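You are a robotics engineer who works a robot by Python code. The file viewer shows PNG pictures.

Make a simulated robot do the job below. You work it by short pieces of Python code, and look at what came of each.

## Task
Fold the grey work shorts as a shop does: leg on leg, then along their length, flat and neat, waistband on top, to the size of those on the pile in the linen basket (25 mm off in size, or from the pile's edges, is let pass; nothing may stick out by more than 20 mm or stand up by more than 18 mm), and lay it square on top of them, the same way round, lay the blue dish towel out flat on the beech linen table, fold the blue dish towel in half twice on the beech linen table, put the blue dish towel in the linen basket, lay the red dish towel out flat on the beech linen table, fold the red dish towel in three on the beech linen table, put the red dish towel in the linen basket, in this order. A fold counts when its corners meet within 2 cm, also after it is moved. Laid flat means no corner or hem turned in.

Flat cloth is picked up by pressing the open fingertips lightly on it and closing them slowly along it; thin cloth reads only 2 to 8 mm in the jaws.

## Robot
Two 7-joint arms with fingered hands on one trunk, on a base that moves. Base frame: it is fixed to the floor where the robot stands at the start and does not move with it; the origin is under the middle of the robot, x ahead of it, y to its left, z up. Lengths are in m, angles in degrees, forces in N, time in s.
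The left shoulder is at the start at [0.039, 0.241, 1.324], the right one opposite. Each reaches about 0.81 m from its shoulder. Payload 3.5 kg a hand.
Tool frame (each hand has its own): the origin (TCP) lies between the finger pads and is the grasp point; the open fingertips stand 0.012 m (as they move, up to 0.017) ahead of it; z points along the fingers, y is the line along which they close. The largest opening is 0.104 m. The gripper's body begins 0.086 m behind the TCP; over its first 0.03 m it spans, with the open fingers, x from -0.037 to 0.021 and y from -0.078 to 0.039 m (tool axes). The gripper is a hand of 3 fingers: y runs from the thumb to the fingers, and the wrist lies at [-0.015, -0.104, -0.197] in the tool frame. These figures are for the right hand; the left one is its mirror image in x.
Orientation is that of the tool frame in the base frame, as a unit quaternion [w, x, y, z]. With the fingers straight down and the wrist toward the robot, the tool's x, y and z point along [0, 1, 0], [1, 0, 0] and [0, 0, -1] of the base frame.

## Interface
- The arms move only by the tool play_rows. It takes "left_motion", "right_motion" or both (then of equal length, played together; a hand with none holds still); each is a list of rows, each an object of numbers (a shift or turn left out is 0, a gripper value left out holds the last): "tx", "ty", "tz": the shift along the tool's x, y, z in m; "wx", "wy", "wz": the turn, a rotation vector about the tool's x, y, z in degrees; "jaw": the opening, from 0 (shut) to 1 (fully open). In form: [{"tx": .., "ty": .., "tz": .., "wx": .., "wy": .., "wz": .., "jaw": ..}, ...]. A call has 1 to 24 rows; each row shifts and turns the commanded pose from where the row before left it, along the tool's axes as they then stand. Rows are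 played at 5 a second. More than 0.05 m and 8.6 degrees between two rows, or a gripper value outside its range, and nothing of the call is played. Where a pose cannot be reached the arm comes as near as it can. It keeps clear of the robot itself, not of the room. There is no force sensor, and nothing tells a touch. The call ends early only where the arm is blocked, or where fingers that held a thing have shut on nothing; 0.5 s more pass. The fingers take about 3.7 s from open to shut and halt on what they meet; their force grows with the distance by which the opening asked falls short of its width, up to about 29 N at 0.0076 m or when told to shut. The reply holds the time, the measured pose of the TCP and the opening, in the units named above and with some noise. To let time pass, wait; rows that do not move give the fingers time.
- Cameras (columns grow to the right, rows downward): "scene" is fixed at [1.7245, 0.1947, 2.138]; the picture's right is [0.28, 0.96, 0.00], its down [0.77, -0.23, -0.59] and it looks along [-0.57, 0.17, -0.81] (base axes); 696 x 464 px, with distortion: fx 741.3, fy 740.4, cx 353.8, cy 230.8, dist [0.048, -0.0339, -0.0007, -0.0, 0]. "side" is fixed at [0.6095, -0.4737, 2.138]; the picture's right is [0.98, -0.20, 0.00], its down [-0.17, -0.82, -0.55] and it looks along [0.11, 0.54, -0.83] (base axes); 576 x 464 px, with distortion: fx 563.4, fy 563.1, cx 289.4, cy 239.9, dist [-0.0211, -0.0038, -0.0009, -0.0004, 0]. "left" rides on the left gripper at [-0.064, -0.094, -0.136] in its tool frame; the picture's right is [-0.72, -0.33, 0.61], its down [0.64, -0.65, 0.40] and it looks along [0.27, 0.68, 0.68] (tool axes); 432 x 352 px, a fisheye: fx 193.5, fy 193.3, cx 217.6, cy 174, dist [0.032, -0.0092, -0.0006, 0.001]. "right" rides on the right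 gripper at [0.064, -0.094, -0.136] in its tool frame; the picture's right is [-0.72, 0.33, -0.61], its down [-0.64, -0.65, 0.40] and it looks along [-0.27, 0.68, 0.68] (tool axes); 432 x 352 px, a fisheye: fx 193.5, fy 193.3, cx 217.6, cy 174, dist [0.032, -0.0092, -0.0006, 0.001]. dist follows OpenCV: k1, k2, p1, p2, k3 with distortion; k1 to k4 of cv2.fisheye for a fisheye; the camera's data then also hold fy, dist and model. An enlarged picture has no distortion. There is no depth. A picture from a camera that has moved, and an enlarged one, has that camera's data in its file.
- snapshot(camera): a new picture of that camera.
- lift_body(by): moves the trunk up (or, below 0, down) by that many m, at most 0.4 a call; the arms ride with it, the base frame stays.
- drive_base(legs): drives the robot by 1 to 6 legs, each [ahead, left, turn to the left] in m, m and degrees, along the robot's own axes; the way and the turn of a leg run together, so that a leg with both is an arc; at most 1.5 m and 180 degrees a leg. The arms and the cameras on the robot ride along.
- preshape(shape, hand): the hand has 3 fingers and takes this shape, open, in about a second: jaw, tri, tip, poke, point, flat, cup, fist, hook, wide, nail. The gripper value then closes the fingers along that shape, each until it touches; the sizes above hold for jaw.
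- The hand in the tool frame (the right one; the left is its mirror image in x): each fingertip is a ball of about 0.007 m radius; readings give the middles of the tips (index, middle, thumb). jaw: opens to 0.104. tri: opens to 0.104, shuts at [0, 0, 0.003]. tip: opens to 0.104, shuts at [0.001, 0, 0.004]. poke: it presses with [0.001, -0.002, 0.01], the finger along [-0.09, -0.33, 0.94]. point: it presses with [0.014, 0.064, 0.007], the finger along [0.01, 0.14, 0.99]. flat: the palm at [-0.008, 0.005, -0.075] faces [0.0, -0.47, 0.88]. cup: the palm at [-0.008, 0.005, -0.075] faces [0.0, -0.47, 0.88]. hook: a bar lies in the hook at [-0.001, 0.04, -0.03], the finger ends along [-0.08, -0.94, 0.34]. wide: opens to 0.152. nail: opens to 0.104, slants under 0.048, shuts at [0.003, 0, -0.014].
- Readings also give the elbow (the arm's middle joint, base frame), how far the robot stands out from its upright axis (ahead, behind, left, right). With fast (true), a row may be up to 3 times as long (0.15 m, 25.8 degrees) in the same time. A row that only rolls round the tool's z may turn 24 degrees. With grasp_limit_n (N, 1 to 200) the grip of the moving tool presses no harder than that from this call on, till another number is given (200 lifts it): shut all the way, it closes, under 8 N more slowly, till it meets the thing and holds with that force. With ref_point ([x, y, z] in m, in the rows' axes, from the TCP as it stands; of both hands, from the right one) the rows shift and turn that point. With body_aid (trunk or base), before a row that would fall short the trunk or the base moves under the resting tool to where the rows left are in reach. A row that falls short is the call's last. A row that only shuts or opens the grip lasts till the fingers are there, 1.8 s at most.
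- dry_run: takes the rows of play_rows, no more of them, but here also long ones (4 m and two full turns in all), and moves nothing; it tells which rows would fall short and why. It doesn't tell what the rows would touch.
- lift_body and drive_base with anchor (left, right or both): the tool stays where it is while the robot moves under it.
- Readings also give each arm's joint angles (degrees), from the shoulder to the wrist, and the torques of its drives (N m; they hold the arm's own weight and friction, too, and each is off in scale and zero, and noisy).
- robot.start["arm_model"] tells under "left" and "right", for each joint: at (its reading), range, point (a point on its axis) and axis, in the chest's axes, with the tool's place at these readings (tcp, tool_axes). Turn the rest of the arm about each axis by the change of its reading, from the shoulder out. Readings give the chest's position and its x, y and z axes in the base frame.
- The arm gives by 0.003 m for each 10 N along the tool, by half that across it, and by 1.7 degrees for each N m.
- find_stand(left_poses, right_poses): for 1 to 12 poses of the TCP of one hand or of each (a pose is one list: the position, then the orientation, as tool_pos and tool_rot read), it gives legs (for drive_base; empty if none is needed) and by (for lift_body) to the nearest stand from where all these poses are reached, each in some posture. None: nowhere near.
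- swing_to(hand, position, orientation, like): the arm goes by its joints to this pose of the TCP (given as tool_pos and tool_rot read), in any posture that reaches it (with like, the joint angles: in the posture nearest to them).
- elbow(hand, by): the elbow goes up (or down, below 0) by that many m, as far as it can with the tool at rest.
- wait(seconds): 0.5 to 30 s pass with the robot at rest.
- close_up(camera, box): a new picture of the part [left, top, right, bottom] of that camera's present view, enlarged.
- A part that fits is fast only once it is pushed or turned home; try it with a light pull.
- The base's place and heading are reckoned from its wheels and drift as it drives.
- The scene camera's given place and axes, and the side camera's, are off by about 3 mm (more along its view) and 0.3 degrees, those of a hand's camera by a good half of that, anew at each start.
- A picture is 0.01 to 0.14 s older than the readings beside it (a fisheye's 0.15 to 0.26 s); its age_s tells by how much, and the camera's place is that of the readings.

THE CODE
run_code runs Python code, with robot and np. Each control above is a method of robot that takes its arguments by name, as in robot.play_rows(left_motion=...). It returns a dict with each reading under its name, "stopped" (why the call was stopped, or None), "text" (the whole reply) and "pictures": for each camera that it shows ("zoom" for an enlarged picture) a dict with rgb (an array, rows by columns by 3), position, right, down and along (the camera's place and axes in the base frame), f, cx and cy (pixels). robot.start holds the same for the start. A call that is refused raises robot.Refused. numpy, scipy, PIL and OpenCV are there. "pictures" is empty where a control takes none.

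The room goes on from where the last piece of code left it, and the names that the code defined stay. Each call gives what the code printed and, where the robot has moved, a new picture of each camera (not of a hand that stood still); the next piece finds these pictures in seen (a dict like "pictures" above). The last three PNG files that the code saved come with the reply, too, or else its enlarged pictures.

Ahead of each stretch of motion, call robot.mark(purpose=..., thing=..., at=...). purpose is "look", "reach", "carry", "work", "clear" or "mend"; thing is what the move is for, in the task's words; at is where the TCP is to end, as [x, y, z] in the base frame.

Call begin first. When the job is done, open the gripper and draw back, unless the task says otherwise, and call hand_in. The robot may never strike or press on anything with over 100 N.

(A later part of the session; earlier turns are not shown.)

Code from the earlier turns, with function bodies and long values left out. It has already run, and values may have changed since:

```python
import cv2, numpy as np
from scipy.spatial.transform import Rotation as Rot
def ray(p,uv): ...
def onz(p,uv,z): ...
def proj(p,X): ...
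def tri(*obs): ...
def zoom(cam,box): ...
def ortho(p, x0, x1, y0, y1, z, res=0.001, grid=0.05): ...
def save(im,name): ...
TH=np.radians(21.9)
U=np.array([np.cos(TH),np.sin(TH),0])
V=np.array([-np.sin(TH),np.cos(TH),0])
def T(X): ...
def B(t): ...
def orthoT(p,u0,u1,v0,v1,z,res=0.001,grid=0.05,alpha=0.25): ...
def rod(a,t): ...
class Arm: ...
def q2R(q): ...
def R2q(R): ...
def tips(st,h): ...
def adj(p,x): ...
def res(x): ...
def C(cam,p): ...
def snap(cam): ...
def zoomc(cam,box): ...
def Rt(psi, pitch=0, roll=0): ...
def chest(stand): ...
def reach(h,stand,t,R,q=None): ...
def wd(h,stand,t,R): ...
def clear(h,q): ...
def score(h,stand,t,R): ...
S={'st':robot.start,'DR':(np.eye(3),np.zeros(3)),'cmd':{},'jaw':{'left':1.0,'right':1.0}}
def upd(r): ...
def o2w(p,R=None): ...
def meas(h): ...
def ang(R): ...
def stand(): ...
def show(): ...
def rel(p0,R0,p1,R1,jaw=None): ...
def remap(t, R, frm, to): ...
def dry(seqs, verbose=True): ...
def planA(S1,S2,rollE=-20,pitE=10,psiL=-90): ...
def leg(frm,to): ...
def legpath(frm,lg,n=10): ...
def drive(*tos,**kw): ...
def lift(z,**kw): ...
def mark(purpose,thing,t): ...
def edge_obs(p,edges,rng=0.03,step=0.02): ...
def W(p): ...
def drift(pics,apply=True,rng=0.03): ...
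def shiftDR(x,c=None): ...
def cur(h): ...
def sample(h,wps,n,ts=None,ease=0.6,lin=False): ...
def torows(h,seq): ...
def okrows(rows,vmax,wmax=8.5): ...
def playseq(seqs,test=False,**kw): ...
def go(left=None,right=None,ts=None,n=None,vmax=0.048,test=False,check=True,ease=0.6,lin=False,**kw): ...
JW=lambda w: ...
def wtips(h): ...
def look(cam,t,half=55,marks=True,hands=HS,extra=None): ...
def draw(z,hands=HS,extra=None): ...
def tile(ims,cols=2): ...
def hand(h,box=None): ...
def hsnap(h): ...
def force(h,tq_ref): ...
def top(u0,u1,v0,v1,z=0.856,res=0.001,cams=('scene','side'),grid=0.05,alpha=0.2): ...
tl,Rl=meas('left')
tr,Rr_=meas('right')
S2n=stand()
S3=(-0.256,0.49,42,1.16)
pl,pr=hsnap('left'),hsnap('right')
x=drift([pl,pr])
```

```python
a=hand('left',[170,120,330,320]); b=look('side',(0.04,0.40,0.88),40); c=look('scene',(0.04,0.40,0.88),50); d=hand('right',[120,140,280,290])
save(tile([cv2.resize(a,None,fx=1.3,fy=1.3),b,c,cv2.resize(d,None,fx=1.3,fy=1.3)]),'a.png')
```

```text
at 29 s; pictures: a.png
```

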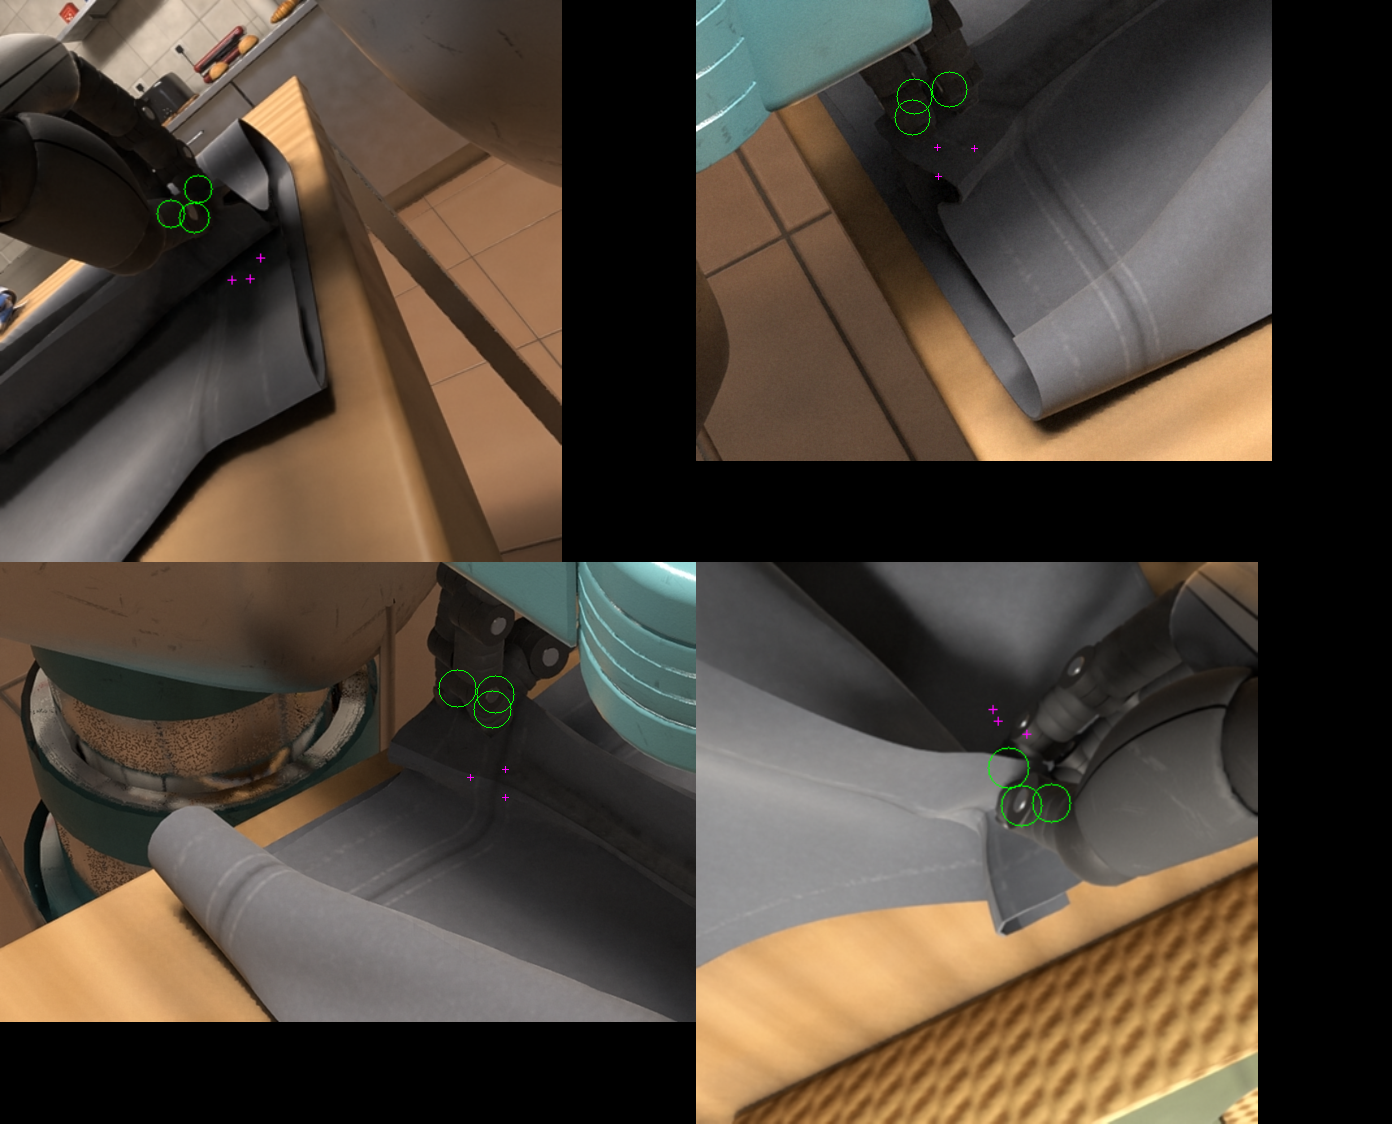

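```python
mark('clear','grey work shorts',(0.42,0.68,0.96))
go(left=[((0.041,0.470,0.892),None,0.0),((0.041,0.472,0.892),None,JW(0.022)),((0.043,0.52,0.915),Rt(-85,38),JW(0.035)),((0.06,0.58,0.975),Rt(-70,20),JW(0.045))],
   right=[((0.450,0.592,0.897),None,0.0),((0.449,0.594,0.898),None,JW(0.022)),((0.435,0.635,0.925),Rt(90,-45,-27),JW(0.035)),((0.39,0.66,0.99),Rt(82,-25,-20),JW(0.045))],ts=[3,8,12,16],n=16,ease=0)
show()
save(top(-0.02,0.56,0.28,0.72,cams=('scene','side')),'a.png')
save(tile([look('scene',(0.3,0.5,0.88),110,marks=False),look('side',(0.25,0.5,0.88),110,marks=False)]),'b.png')
```

```text
dry: 16 rows ok
t 33.8 stand [-0.2611  0.4855 42.1367  1.1603]
  left [0.06   0.5795 0.9751] [-70.   19.9   0. ] w 0.0437 elbow [-0.1716  0.943   1.088 ] q [85.7, 12.8, -82.3, 109.6, 99.0, -44.8, -24.3]
  right [0.3899 0.66   0.9904] [ 81.9 -25.1 -20.3] w 0.0433 elbow [0.2611 0.3931 1.136 ] q [92.3, 41.1, -68.6, 81.4, 66.1, -91.3, -14.5]
at 34 s; pictures: scene, right, left, side, a.png, b.png
```

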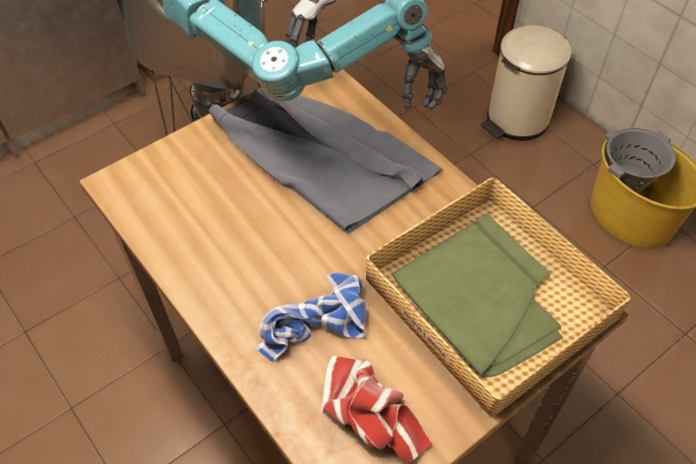

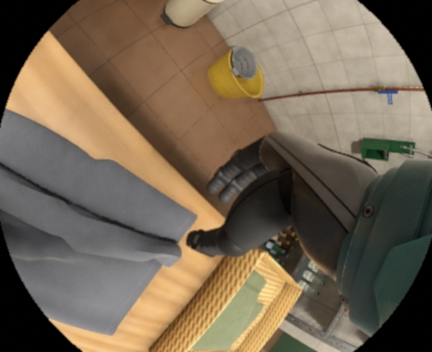

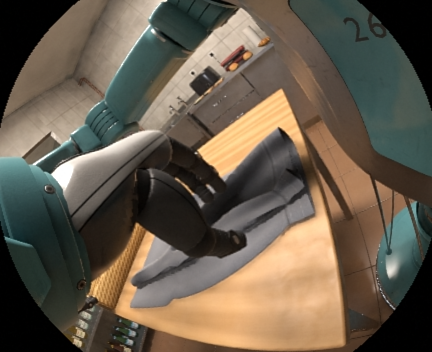

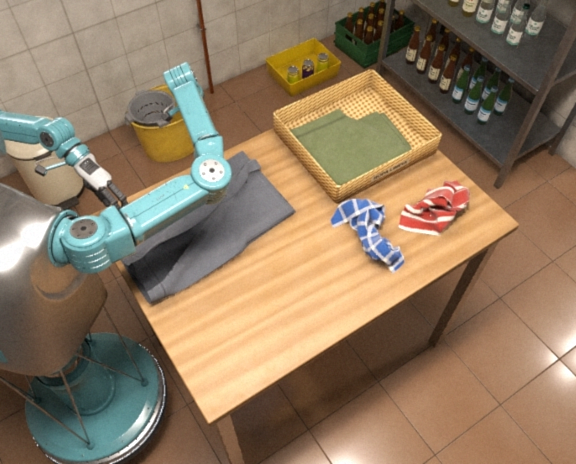

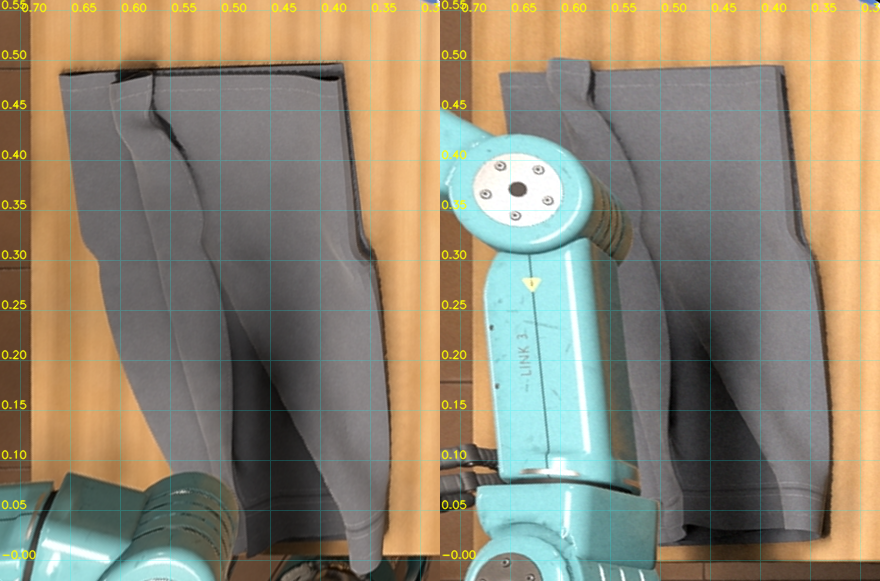

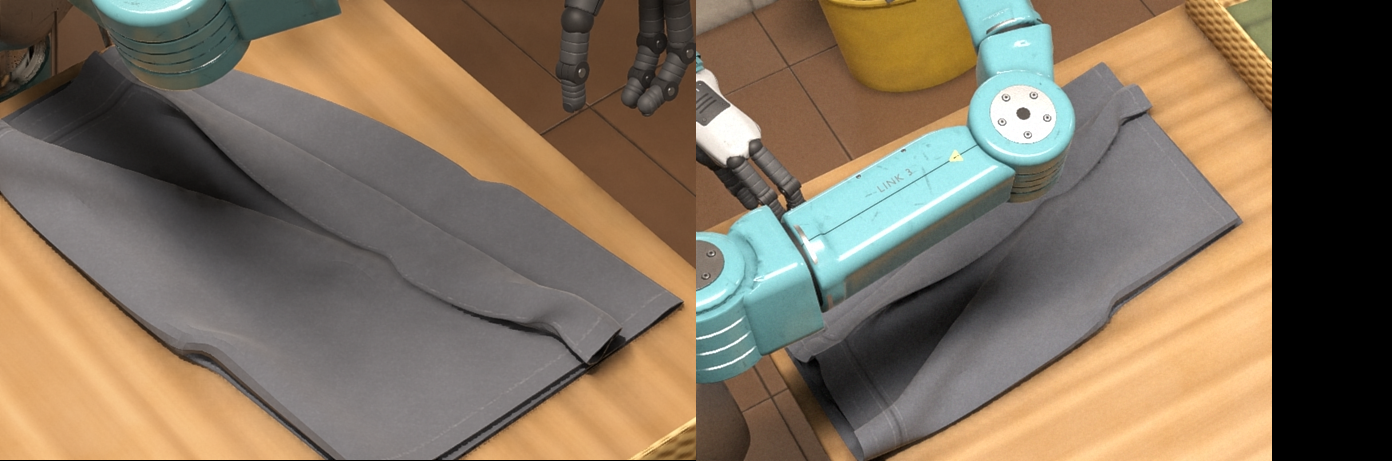

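```python
a=zoom('left',[235,115,335,235])['rgb']; b=look('side',(0.04,0.44,0.88),40,marks=False); c=look('scene',(0.04,0.42,0.88),55,marks=False); d=zoom('right',[120,205,210,285])['rgb']
e=look('scene',(0.47,0.58,0.87),40,marks=False); f=zoom('left',[115,150,335,320])['rgb']
save(tile([cv2.resize(a,None,fx=1.3,fy=1.3),b,c,cv2.resize(d,None,fx=1.3,fy=1.3),e,cv2.resize(f,None,fx=1.3,fy=1.3)]),'a.png')
```

```text
at 34 s; pictures: a.png
```

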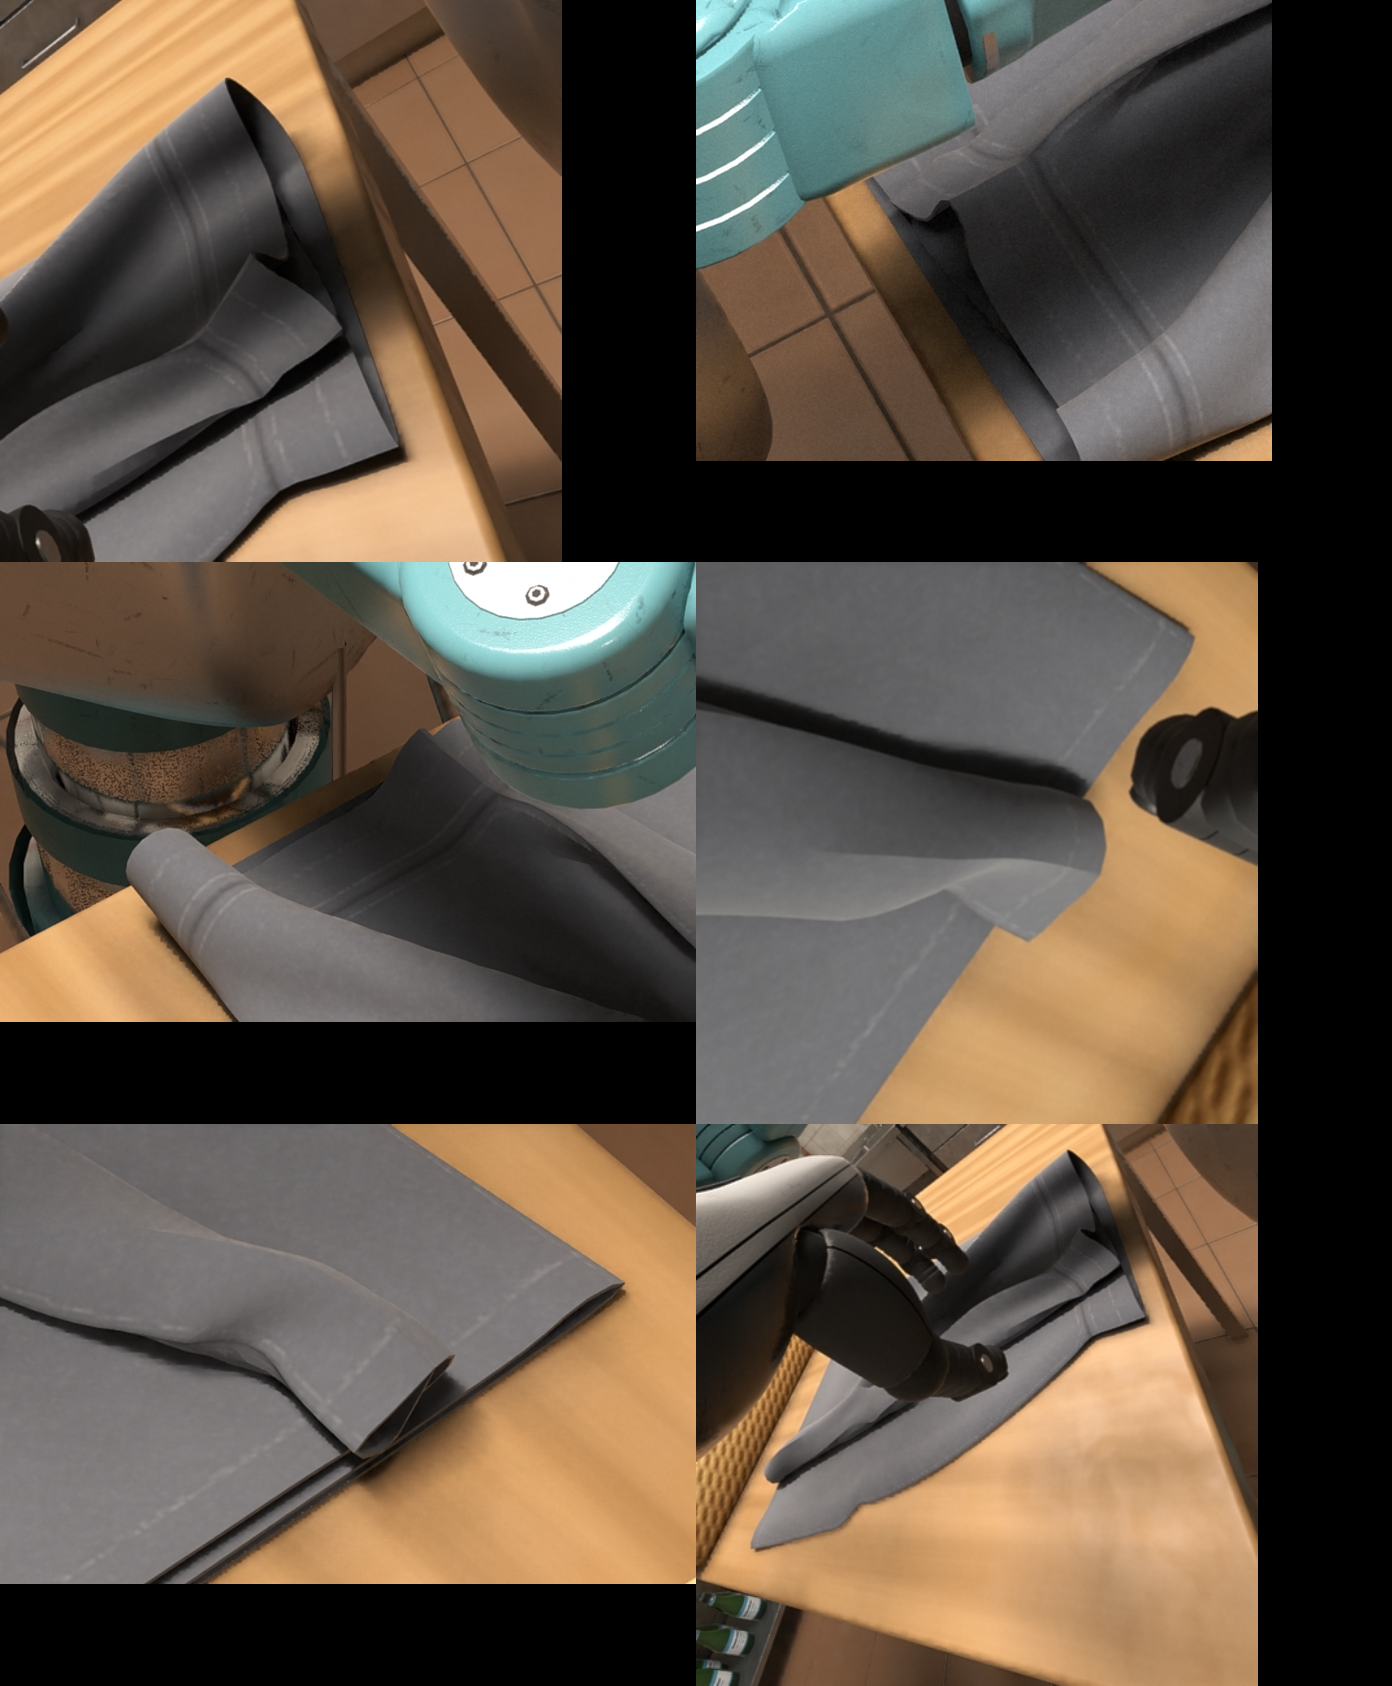

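```python
za=W(zoom('left',[235,115,335,235])); look('side',(0.04,0.44,0.88),40); zb=S['zside']; look('scene',(0.04,0.42,0.88),55); zc=S['zscene']
k=1/1.3
for n,obs in [('flap corner',[(za,(252*k,253*k)),(zc,(420,168)),(zb,(249,202))]),('flap seam band',[(za,(210*k,322*k)),(zc,(497,232)),(zb,(330,150))]),('hump',[(za,(228*k,79*k)),(zc,(172,266)),(zb,(361,408))]),('ridge',[(za,(341*k,330*k)),(zb,(172,180))])]:
    X,e=tri(*obs); print(n,T(X),e)
print('lower corner',T(onz(za,(398*k,448*k),0.858)))
look('scene',(0.47,0.58,0.87),40); ze=S['zscene']; zd=W(zoom('right',[120,205,210,285]))
for n,obs in [('hem flap corner',[(ze,(362,332)),(zd,(333*k,378*k))]),('hem ridge',[(ze,(452,235)),(zd,(405*k,265*k))]),('dent',[(ze,(280,225)),(zd,(255*k,330*k))]),('low corner',[(ze,(624,160)),(zd,(497*k,72*k))])]:
    X,e=tri(*obs); print(n,T(X),e)
save(top(-0.02,0.54,0.28,0.72,z=0.868,cams=('scene','left','right')),'a.png')
```

```text
flap corner [0.0335 0.4552 0.8881] [0.0006, 0.001, 0.0007]
flap seam band [0.0654 0.4661 0.8743] [0.0053, 0.0027, 0.0032]
hump [0.0284 0.3483 0.8987] [0.0027, 0.0019, 0.0012]
ridge [0.015  0.4905 0.8714] [0.0006, 0.0006]
lower corner [0.0129 0.5302 0.858 ]
hem flap corner [0.494  0.563  0.8657] [0.0003, 0.0003]
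hem ridge [0.4869 0.6005 0.8703] [0.0004, 0.0004]
dent [0.4567 0.5665 0.8709] [0.0007, 0.0007]
low corner [0.4847 0.665  0.8522] [0.0007, 0.0007]
at 34 s; pictures: a.png
```

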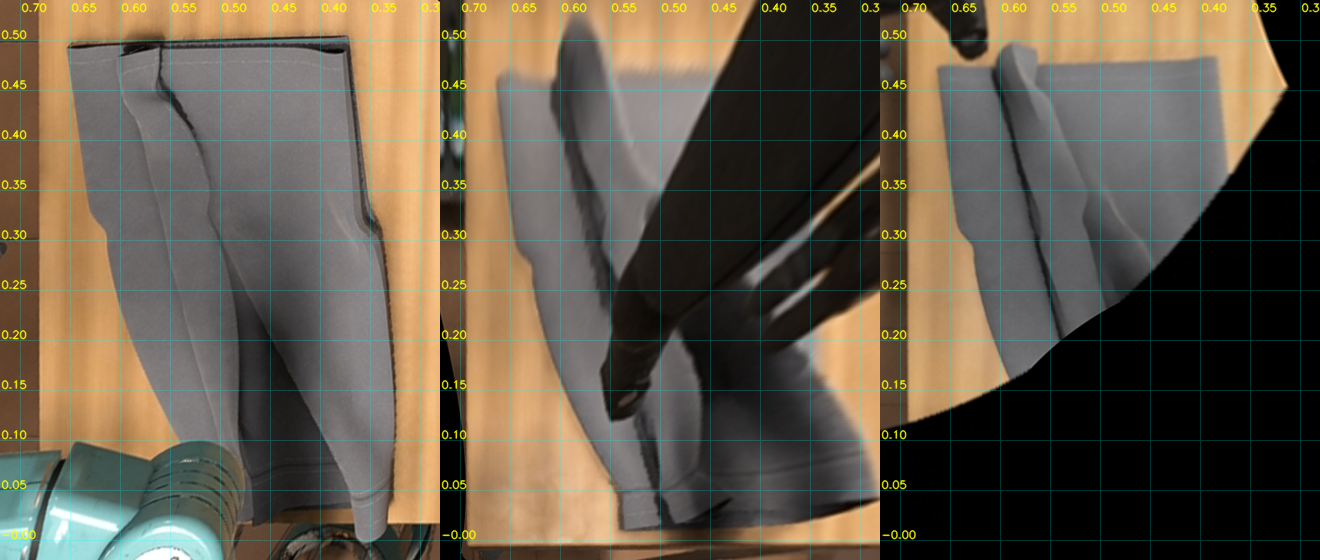

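```python
mark('mend','grey work shorts',(0.046,0.460,0.877))
go(left=[((0.048,0.48,0.925),Rt(-76,10),JW(0.032)),((0.046,0.461,0.895),Rt(-76,5),JW(0.03)),((0.046,0.460,0.877),Rt(-76,5),JW(0.03))],ts=[0.55,0.8,1],n=9)
show()
save(tile([hand('left'),look('side',(0.04,0.44,0.88),40),look('scene',(0.04,0.42,0.88),55)],3),'a.png')
```

```text
dry: 9 rows ok
t 36.3 stand [-0.2611  0.4855 42.1367  1.1608]
  left [0.0464 0.4599 0.8768] [-76.    4.9   0. ] w 0.0304 elbow [-0.1018  0.8264  1.048 ] q [77.5, -12.8, -92.0, 97.0, 76.2, -54.1, -11.0]
  right [0.3902 0.66   0.9902] [ 81.9 -25.2 -20.3] w 0.0433 elbow [0.2601 0.3934 1.137 ] q [92.3, 41.0, -68.6, 81.2, 66.1, -91.3, -14.7]
at 36 s; pictures: scene, left, side
```

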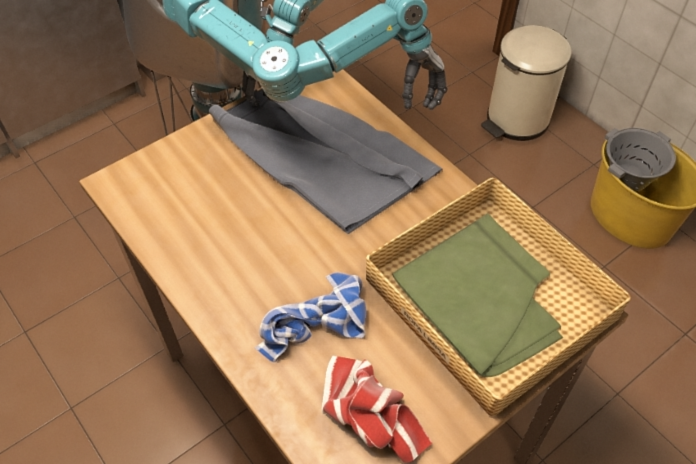

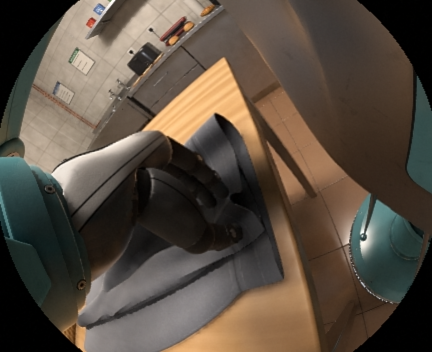

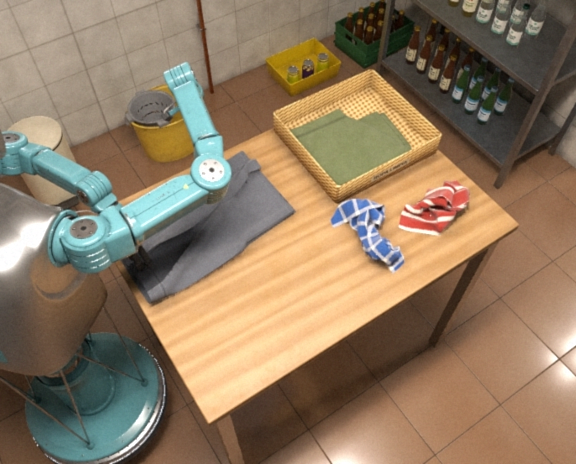

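```python
save(tile([cv2.resize(hand('left',[180,150,300,290]),None,fx=1.3,fy=1.3),look('side',(0.04,0.44,0.88),40)],2),'b.png')
```

```text
at 36 s; pictures: b.png
```

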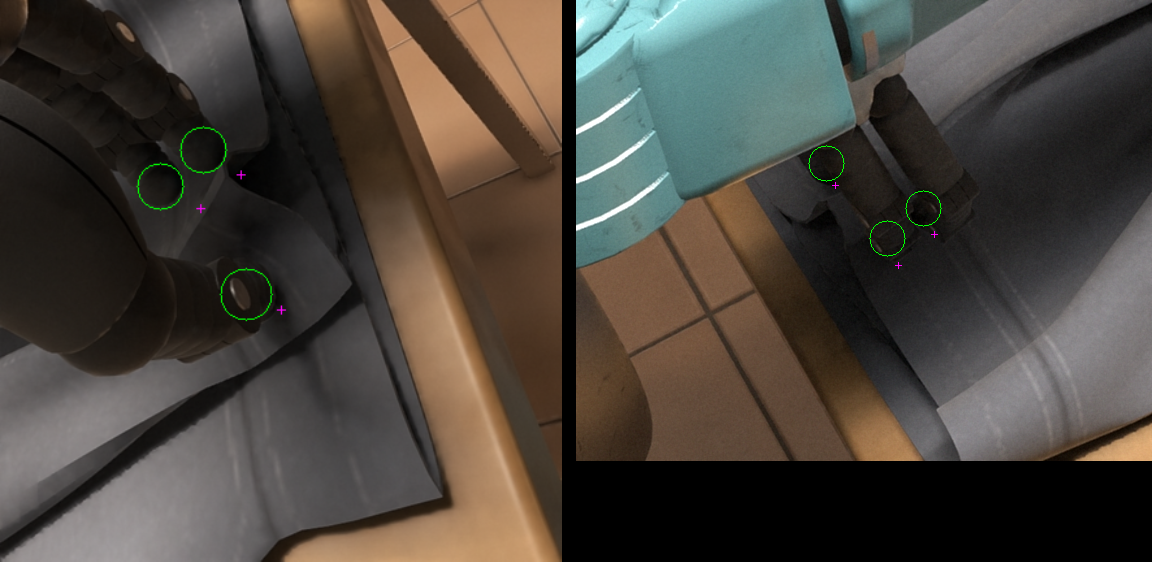

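```python
go(left=[((0.046,0.461,0.877),None,0.0),((0.046,0.461,0.877),None,0.0)],ts=[7,9],n=9,ease=0,check=False,grasp_limit_n=12)
print(S['st']['left_width'])
go(left=[((0.044,0.485,0.892),Rt(-78,20)),((0.040,0.517,0.886),Rt(-82,38))],n=8)
show()
save(tile([cv2.resize(hand('left',[100,120,320,320]),None,fx=1.3,fy=1.3),look('side',(0.2,0.47,0.88),100),look('scene',(0.26,0.5,0.88),120),cv2.resize(zoom('right',[0,110,230,340])['rgb'],None,fx=1.3,fy=1.3)],2),'b.png')
```

```text
0.0101
dry: 8 rows ok
t 40.8 stand [-0.2611  0.4855 42.1367  1.1608]
  left [0.04   0.5166 0.8854] [-81.9  37.8   0.2] w 0.0082 elbow [-0.2052  0.8755  0.952 ] q [55.7, 7.5, -76.7, 96.8, 108.1, -49.5, -63.8]
  right [0.3902 0.6599 0.9903] [ 81.9 -25.2 -20.3] w 0.0433 elbow [0.2601 0.3934 1.137 ] q [92.3, 41.0, -68.6, 81.2, 66.1, -91.3, -14.7]
at 41 s; pictures: scene, left, side, b.png
```

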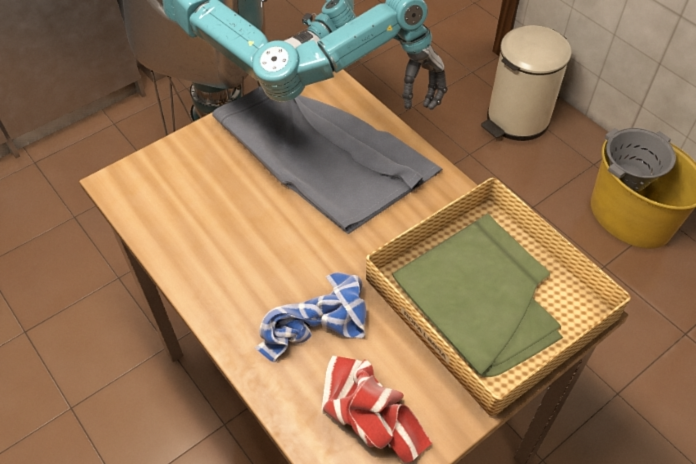

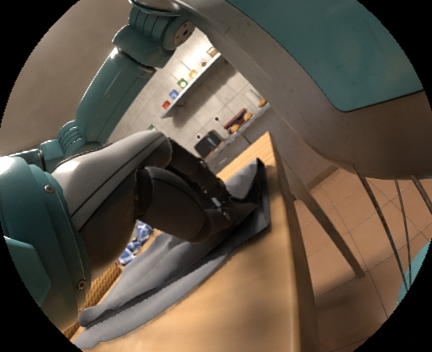

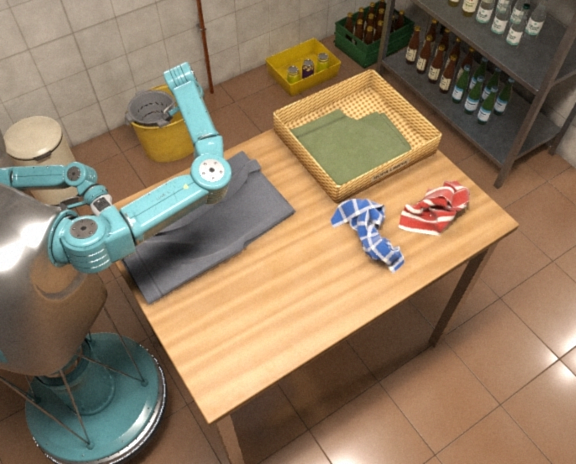

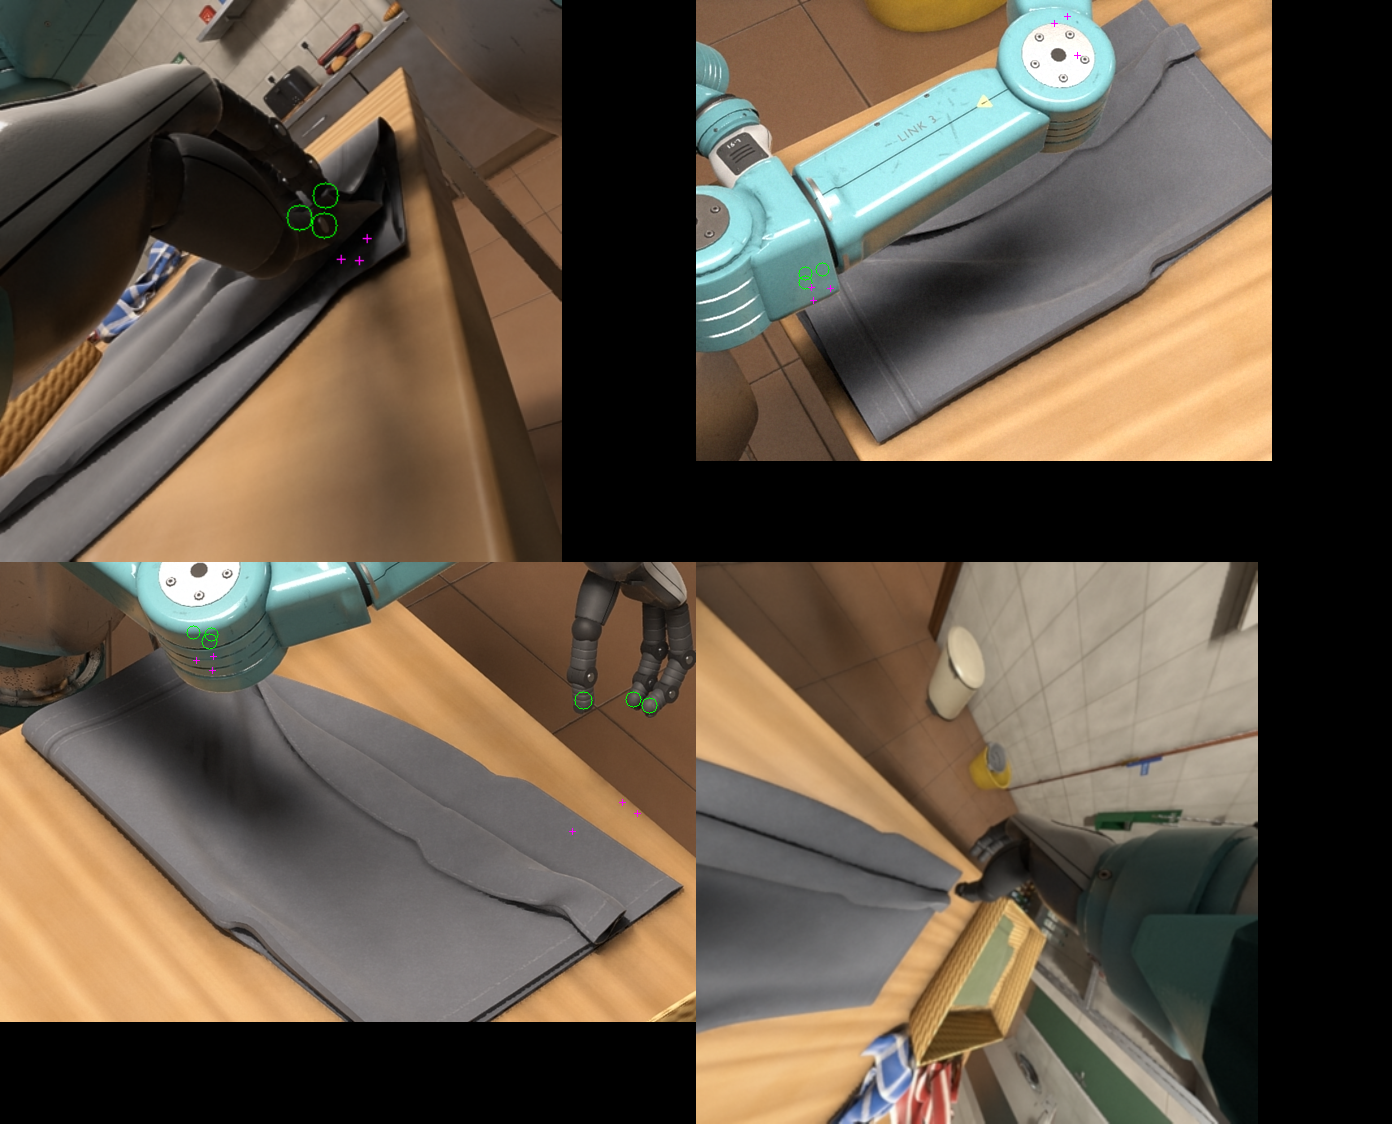

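```python
a=top(-0.02,0.54,0.28,0.72,z=0.868,cams=('scene','side','right'),res=0.001)
save(a,'a.png')
zr=W(zoom('right',[0,120,200,300])); save(np.hstack([orthoT(zr,0.0,0.54,0.42,0.70,z,res=0.0008) for z in (0.862,0.870,0.878)]+[orthoT(S['tscene'],0.0,0.54,0.42,0.70,0.870,res=0.0008)]),'b.png')
```

```text
at 41 s; pictures: a.png, b.png
```

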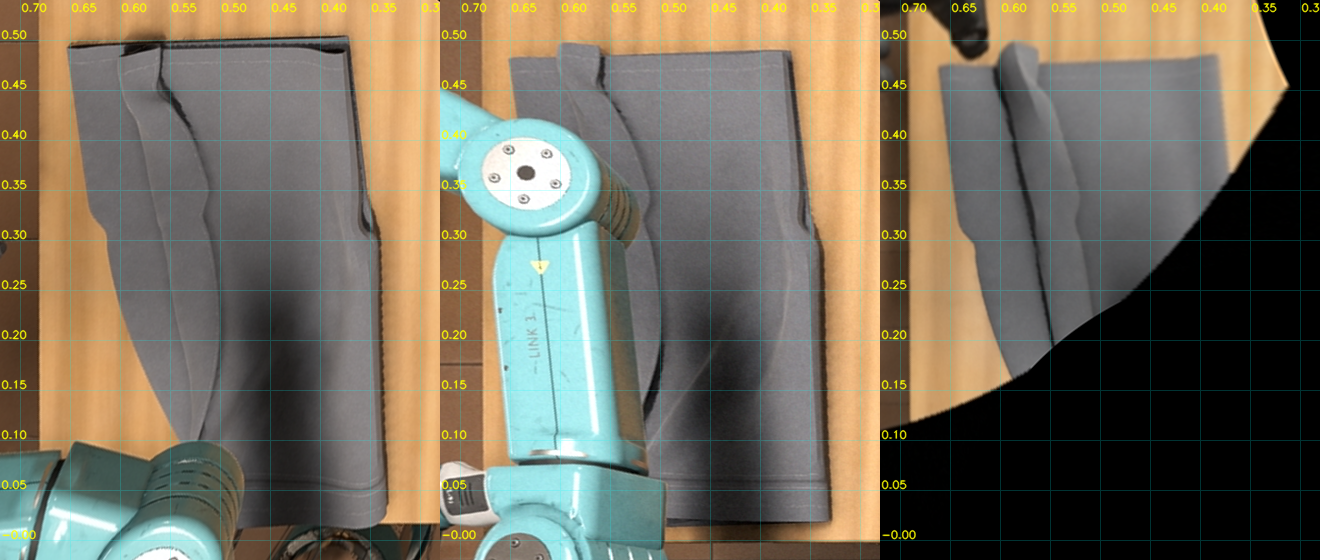

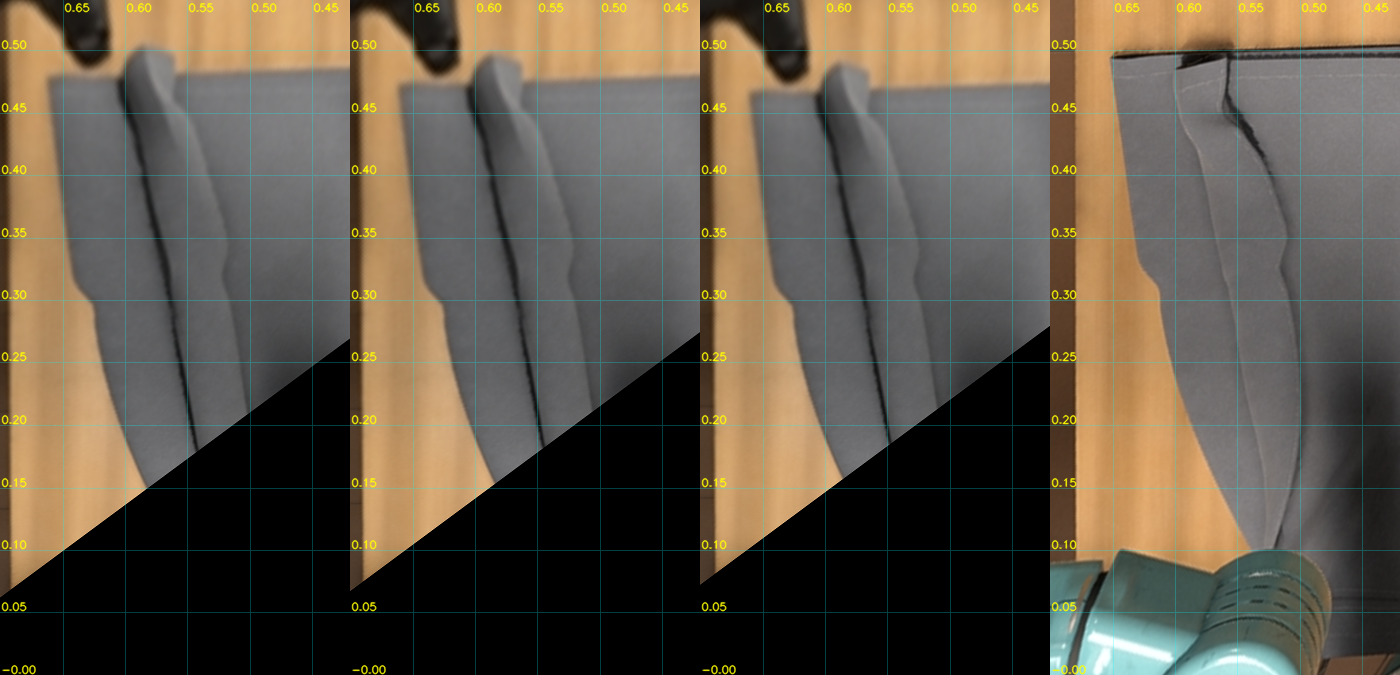

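```python
def vecT(d): return np.array([d@U,d@V,d[2]])
def at(pt,R,off): return (np.array(pt,float)-vecT(R@np.array(off,float)),R)
th=(0,-0.042,0.003); j=JW(0.07)
w1=[(*at((0.22,0.49,0.93),Rt(95,15),th),j),(*at((0.14,0.478,0.885),Rt(100,28),th),j),(*at((0.138,0.485,0.869),Rt(100,30),th),j)]
w2=[at((0.145,0.533,0.868),Rt(98,30),th),at((0.20,0.558,0.8675),Rt(90,30),th),at((0.30,0.576,0.8675),Rt(78,30),th)]
w3=[at((0.40,0.597,0.8675),Rt(68,30),th),at((0.47,0.618,0.8675),Rt(62,30),th),at((0.505,0.64,0.872),Rt(60,30),th)]
print(go(right=w1+w2+w3,test=True))
mark('mend','grey work shorts',w3[-1][0])
go(right=w1+w2,ts=[7,11,13,16,19,24],n=24,ease=0.2)
show()
save(tile([cv2.resize(hand('left',[60,120,320,350]),None,fx=1.3,fy=1.3),look('side',(0.25,0.52,0.88),100),look('scene',(0.26,0.52,0.88),120),cv2.resize(hand('right',[40,110,280,340]),None,fx=1.3,fy=1.3)],2),'b.png')
```

```text
dry: 25 rows ok
True
dry: 24 rows ok
clock: 45.5
left_tool_pos: [0.3628, 0.4067, 0.8856]
left_tool_rot: [0.314, 0.917, 0.233, 0.081]
left_width: 0.0062
left_shape: jaw
left_fingertips: [[-0.0068, 0.0089, 0.0042], [0.0106, 0.0081, 0.0024], [-0.0023, -0.0059, 0.0011]]
left_joint angles: [55.9, 7.5, -76.8, 96.9, 108.0, -49.4, -63.4]
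left_joint torques: [8.94, -3.57, 5.0, 4.26, 0.62, 0.3, 0.11]
left_elbow: [0.008, 0.659, 0.952]
right_tool_pos: [0.4609, 0.5129, 0.8924]
right_tool_rot: [-0.055, -0.2, 0.946, 0.25]
right_width: 0.0718
right_shape: jaw
right_fingertips: [[0.0054, 0.0416, 0.0038], [-0.0111, 0.0419, 0.0038], [0.0001, -0.0436, 0.0034]]
right_joint angles: [115.6, 92.2, -141.4, 134.3, 165.0, -3.1, -102.9]
right_joint torques: [5.81, -2.99, 4.98, 1.76, 0.03, -0.28, 0.09]
right_elbow: [0.616, 0.105, 1.137]
right hand out of reach, approached as far as the arm can: row 18 (row 18: joint 3, 5 at its end (1 is at the shoulder); short by 0.018 m and 2.0 degrees)
right joints allow a turn about the tool's z of: [20.0, -210.0]
trunk travel left (down, up): [-0.254, 0.5]
robot x, y, heading: [0.0913, 0.2729, 62.5]
stands out: [0.43, 0.24, 0.31, 0.61]
chest position: [0.1196, 0.3269, 1.1602]
chest axes: [[0.455, 0.8747, -0.1669], [-0.8872, 0.4615, 0.0001], [0.0771, 0.148, 0.986]]
t 45.5 stand [-0.2611  0.4855 42.1367  1.1602]
  left [0.04   0.5164 0.8856] [-81.9  37.8   0.2] w 0.0062 elbow [-0.2049  0.8764  0.952 ] q [55.9, 7.5, -76.8, 96.9, 108.0, -49.4, -63.4]
  right [0.1689 0.5819 0.8924] [93.4 29.7  0.3] w 0.0718 elbow [0.1724 0.1455 1.137 ] q [115.6, 92.2, -141.4, 134.3, 165.0, -3.1, -102.9]
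at 46 s; pictures: scene, right, side, b.png
```

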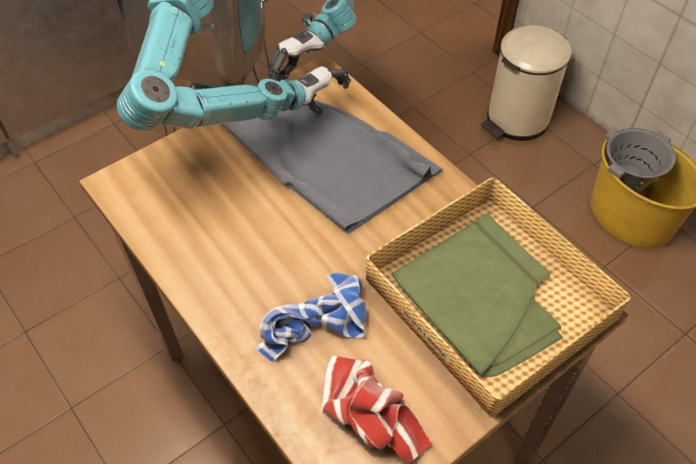

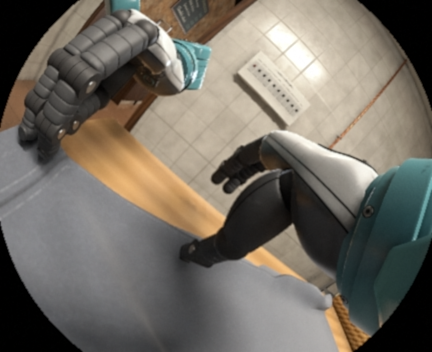

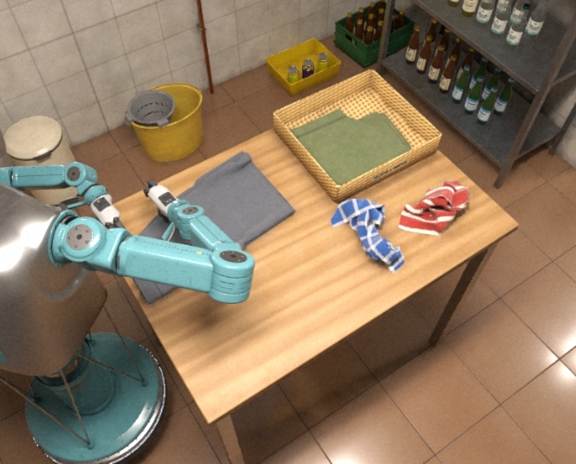

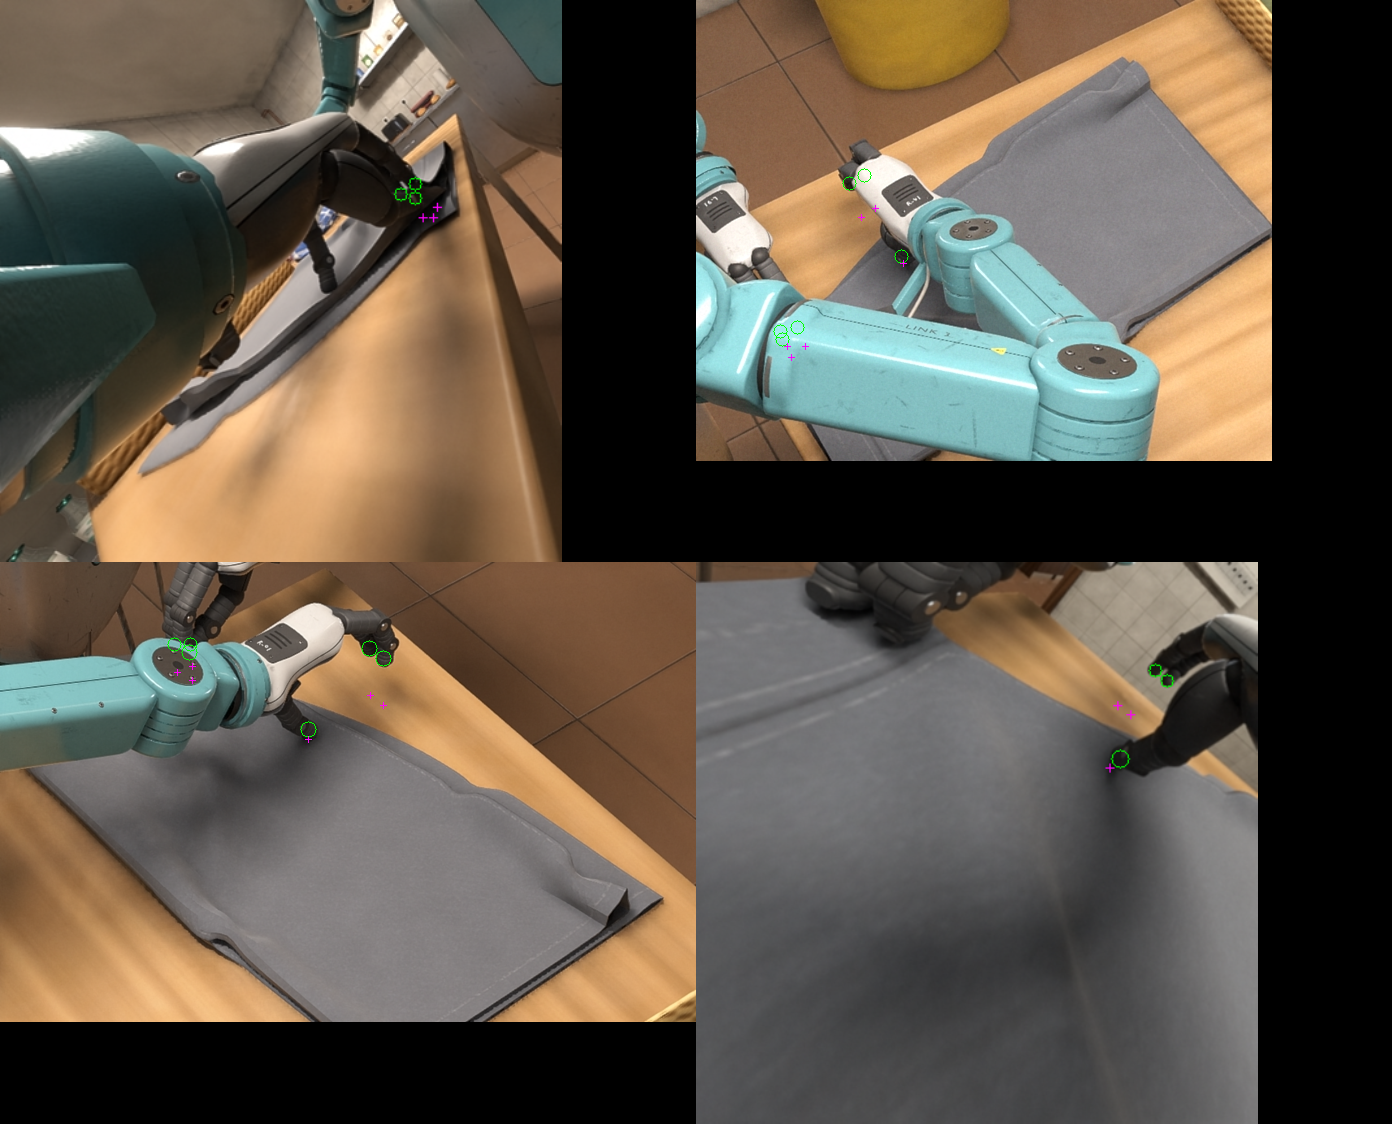

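```python
def chest(stand):
    u,v,hd,z=stand; Rz=Rot.from_euler('z',TH+np.radians(hd)).as_matrix(); pit=np.radians(3+40*(1.3248-z))
    return B([u,v,z])+Rz@np.array([0.36*np.sin(pit),0,0]),Rz@Rot.from_euler('y',pit).as_matrix()
print(chest(stand())[0],o2w(S['st']['chest position']))
save(top(-0.02,0.54,0.28,0.72,z=0.86,cams=('scene','side'),res=0.0008),'a.png')
save(tile([look('scene',(0.46,0.62,0.87),40,marks=False),look('side',(0.46,0.62,0.87),36,marks=False)]),'b.png')
```

```text
[0.1055 0.3211 1.1602] [0.1061 0.322  1.1602]
at 46 s; pictures: a.png, b.png
```

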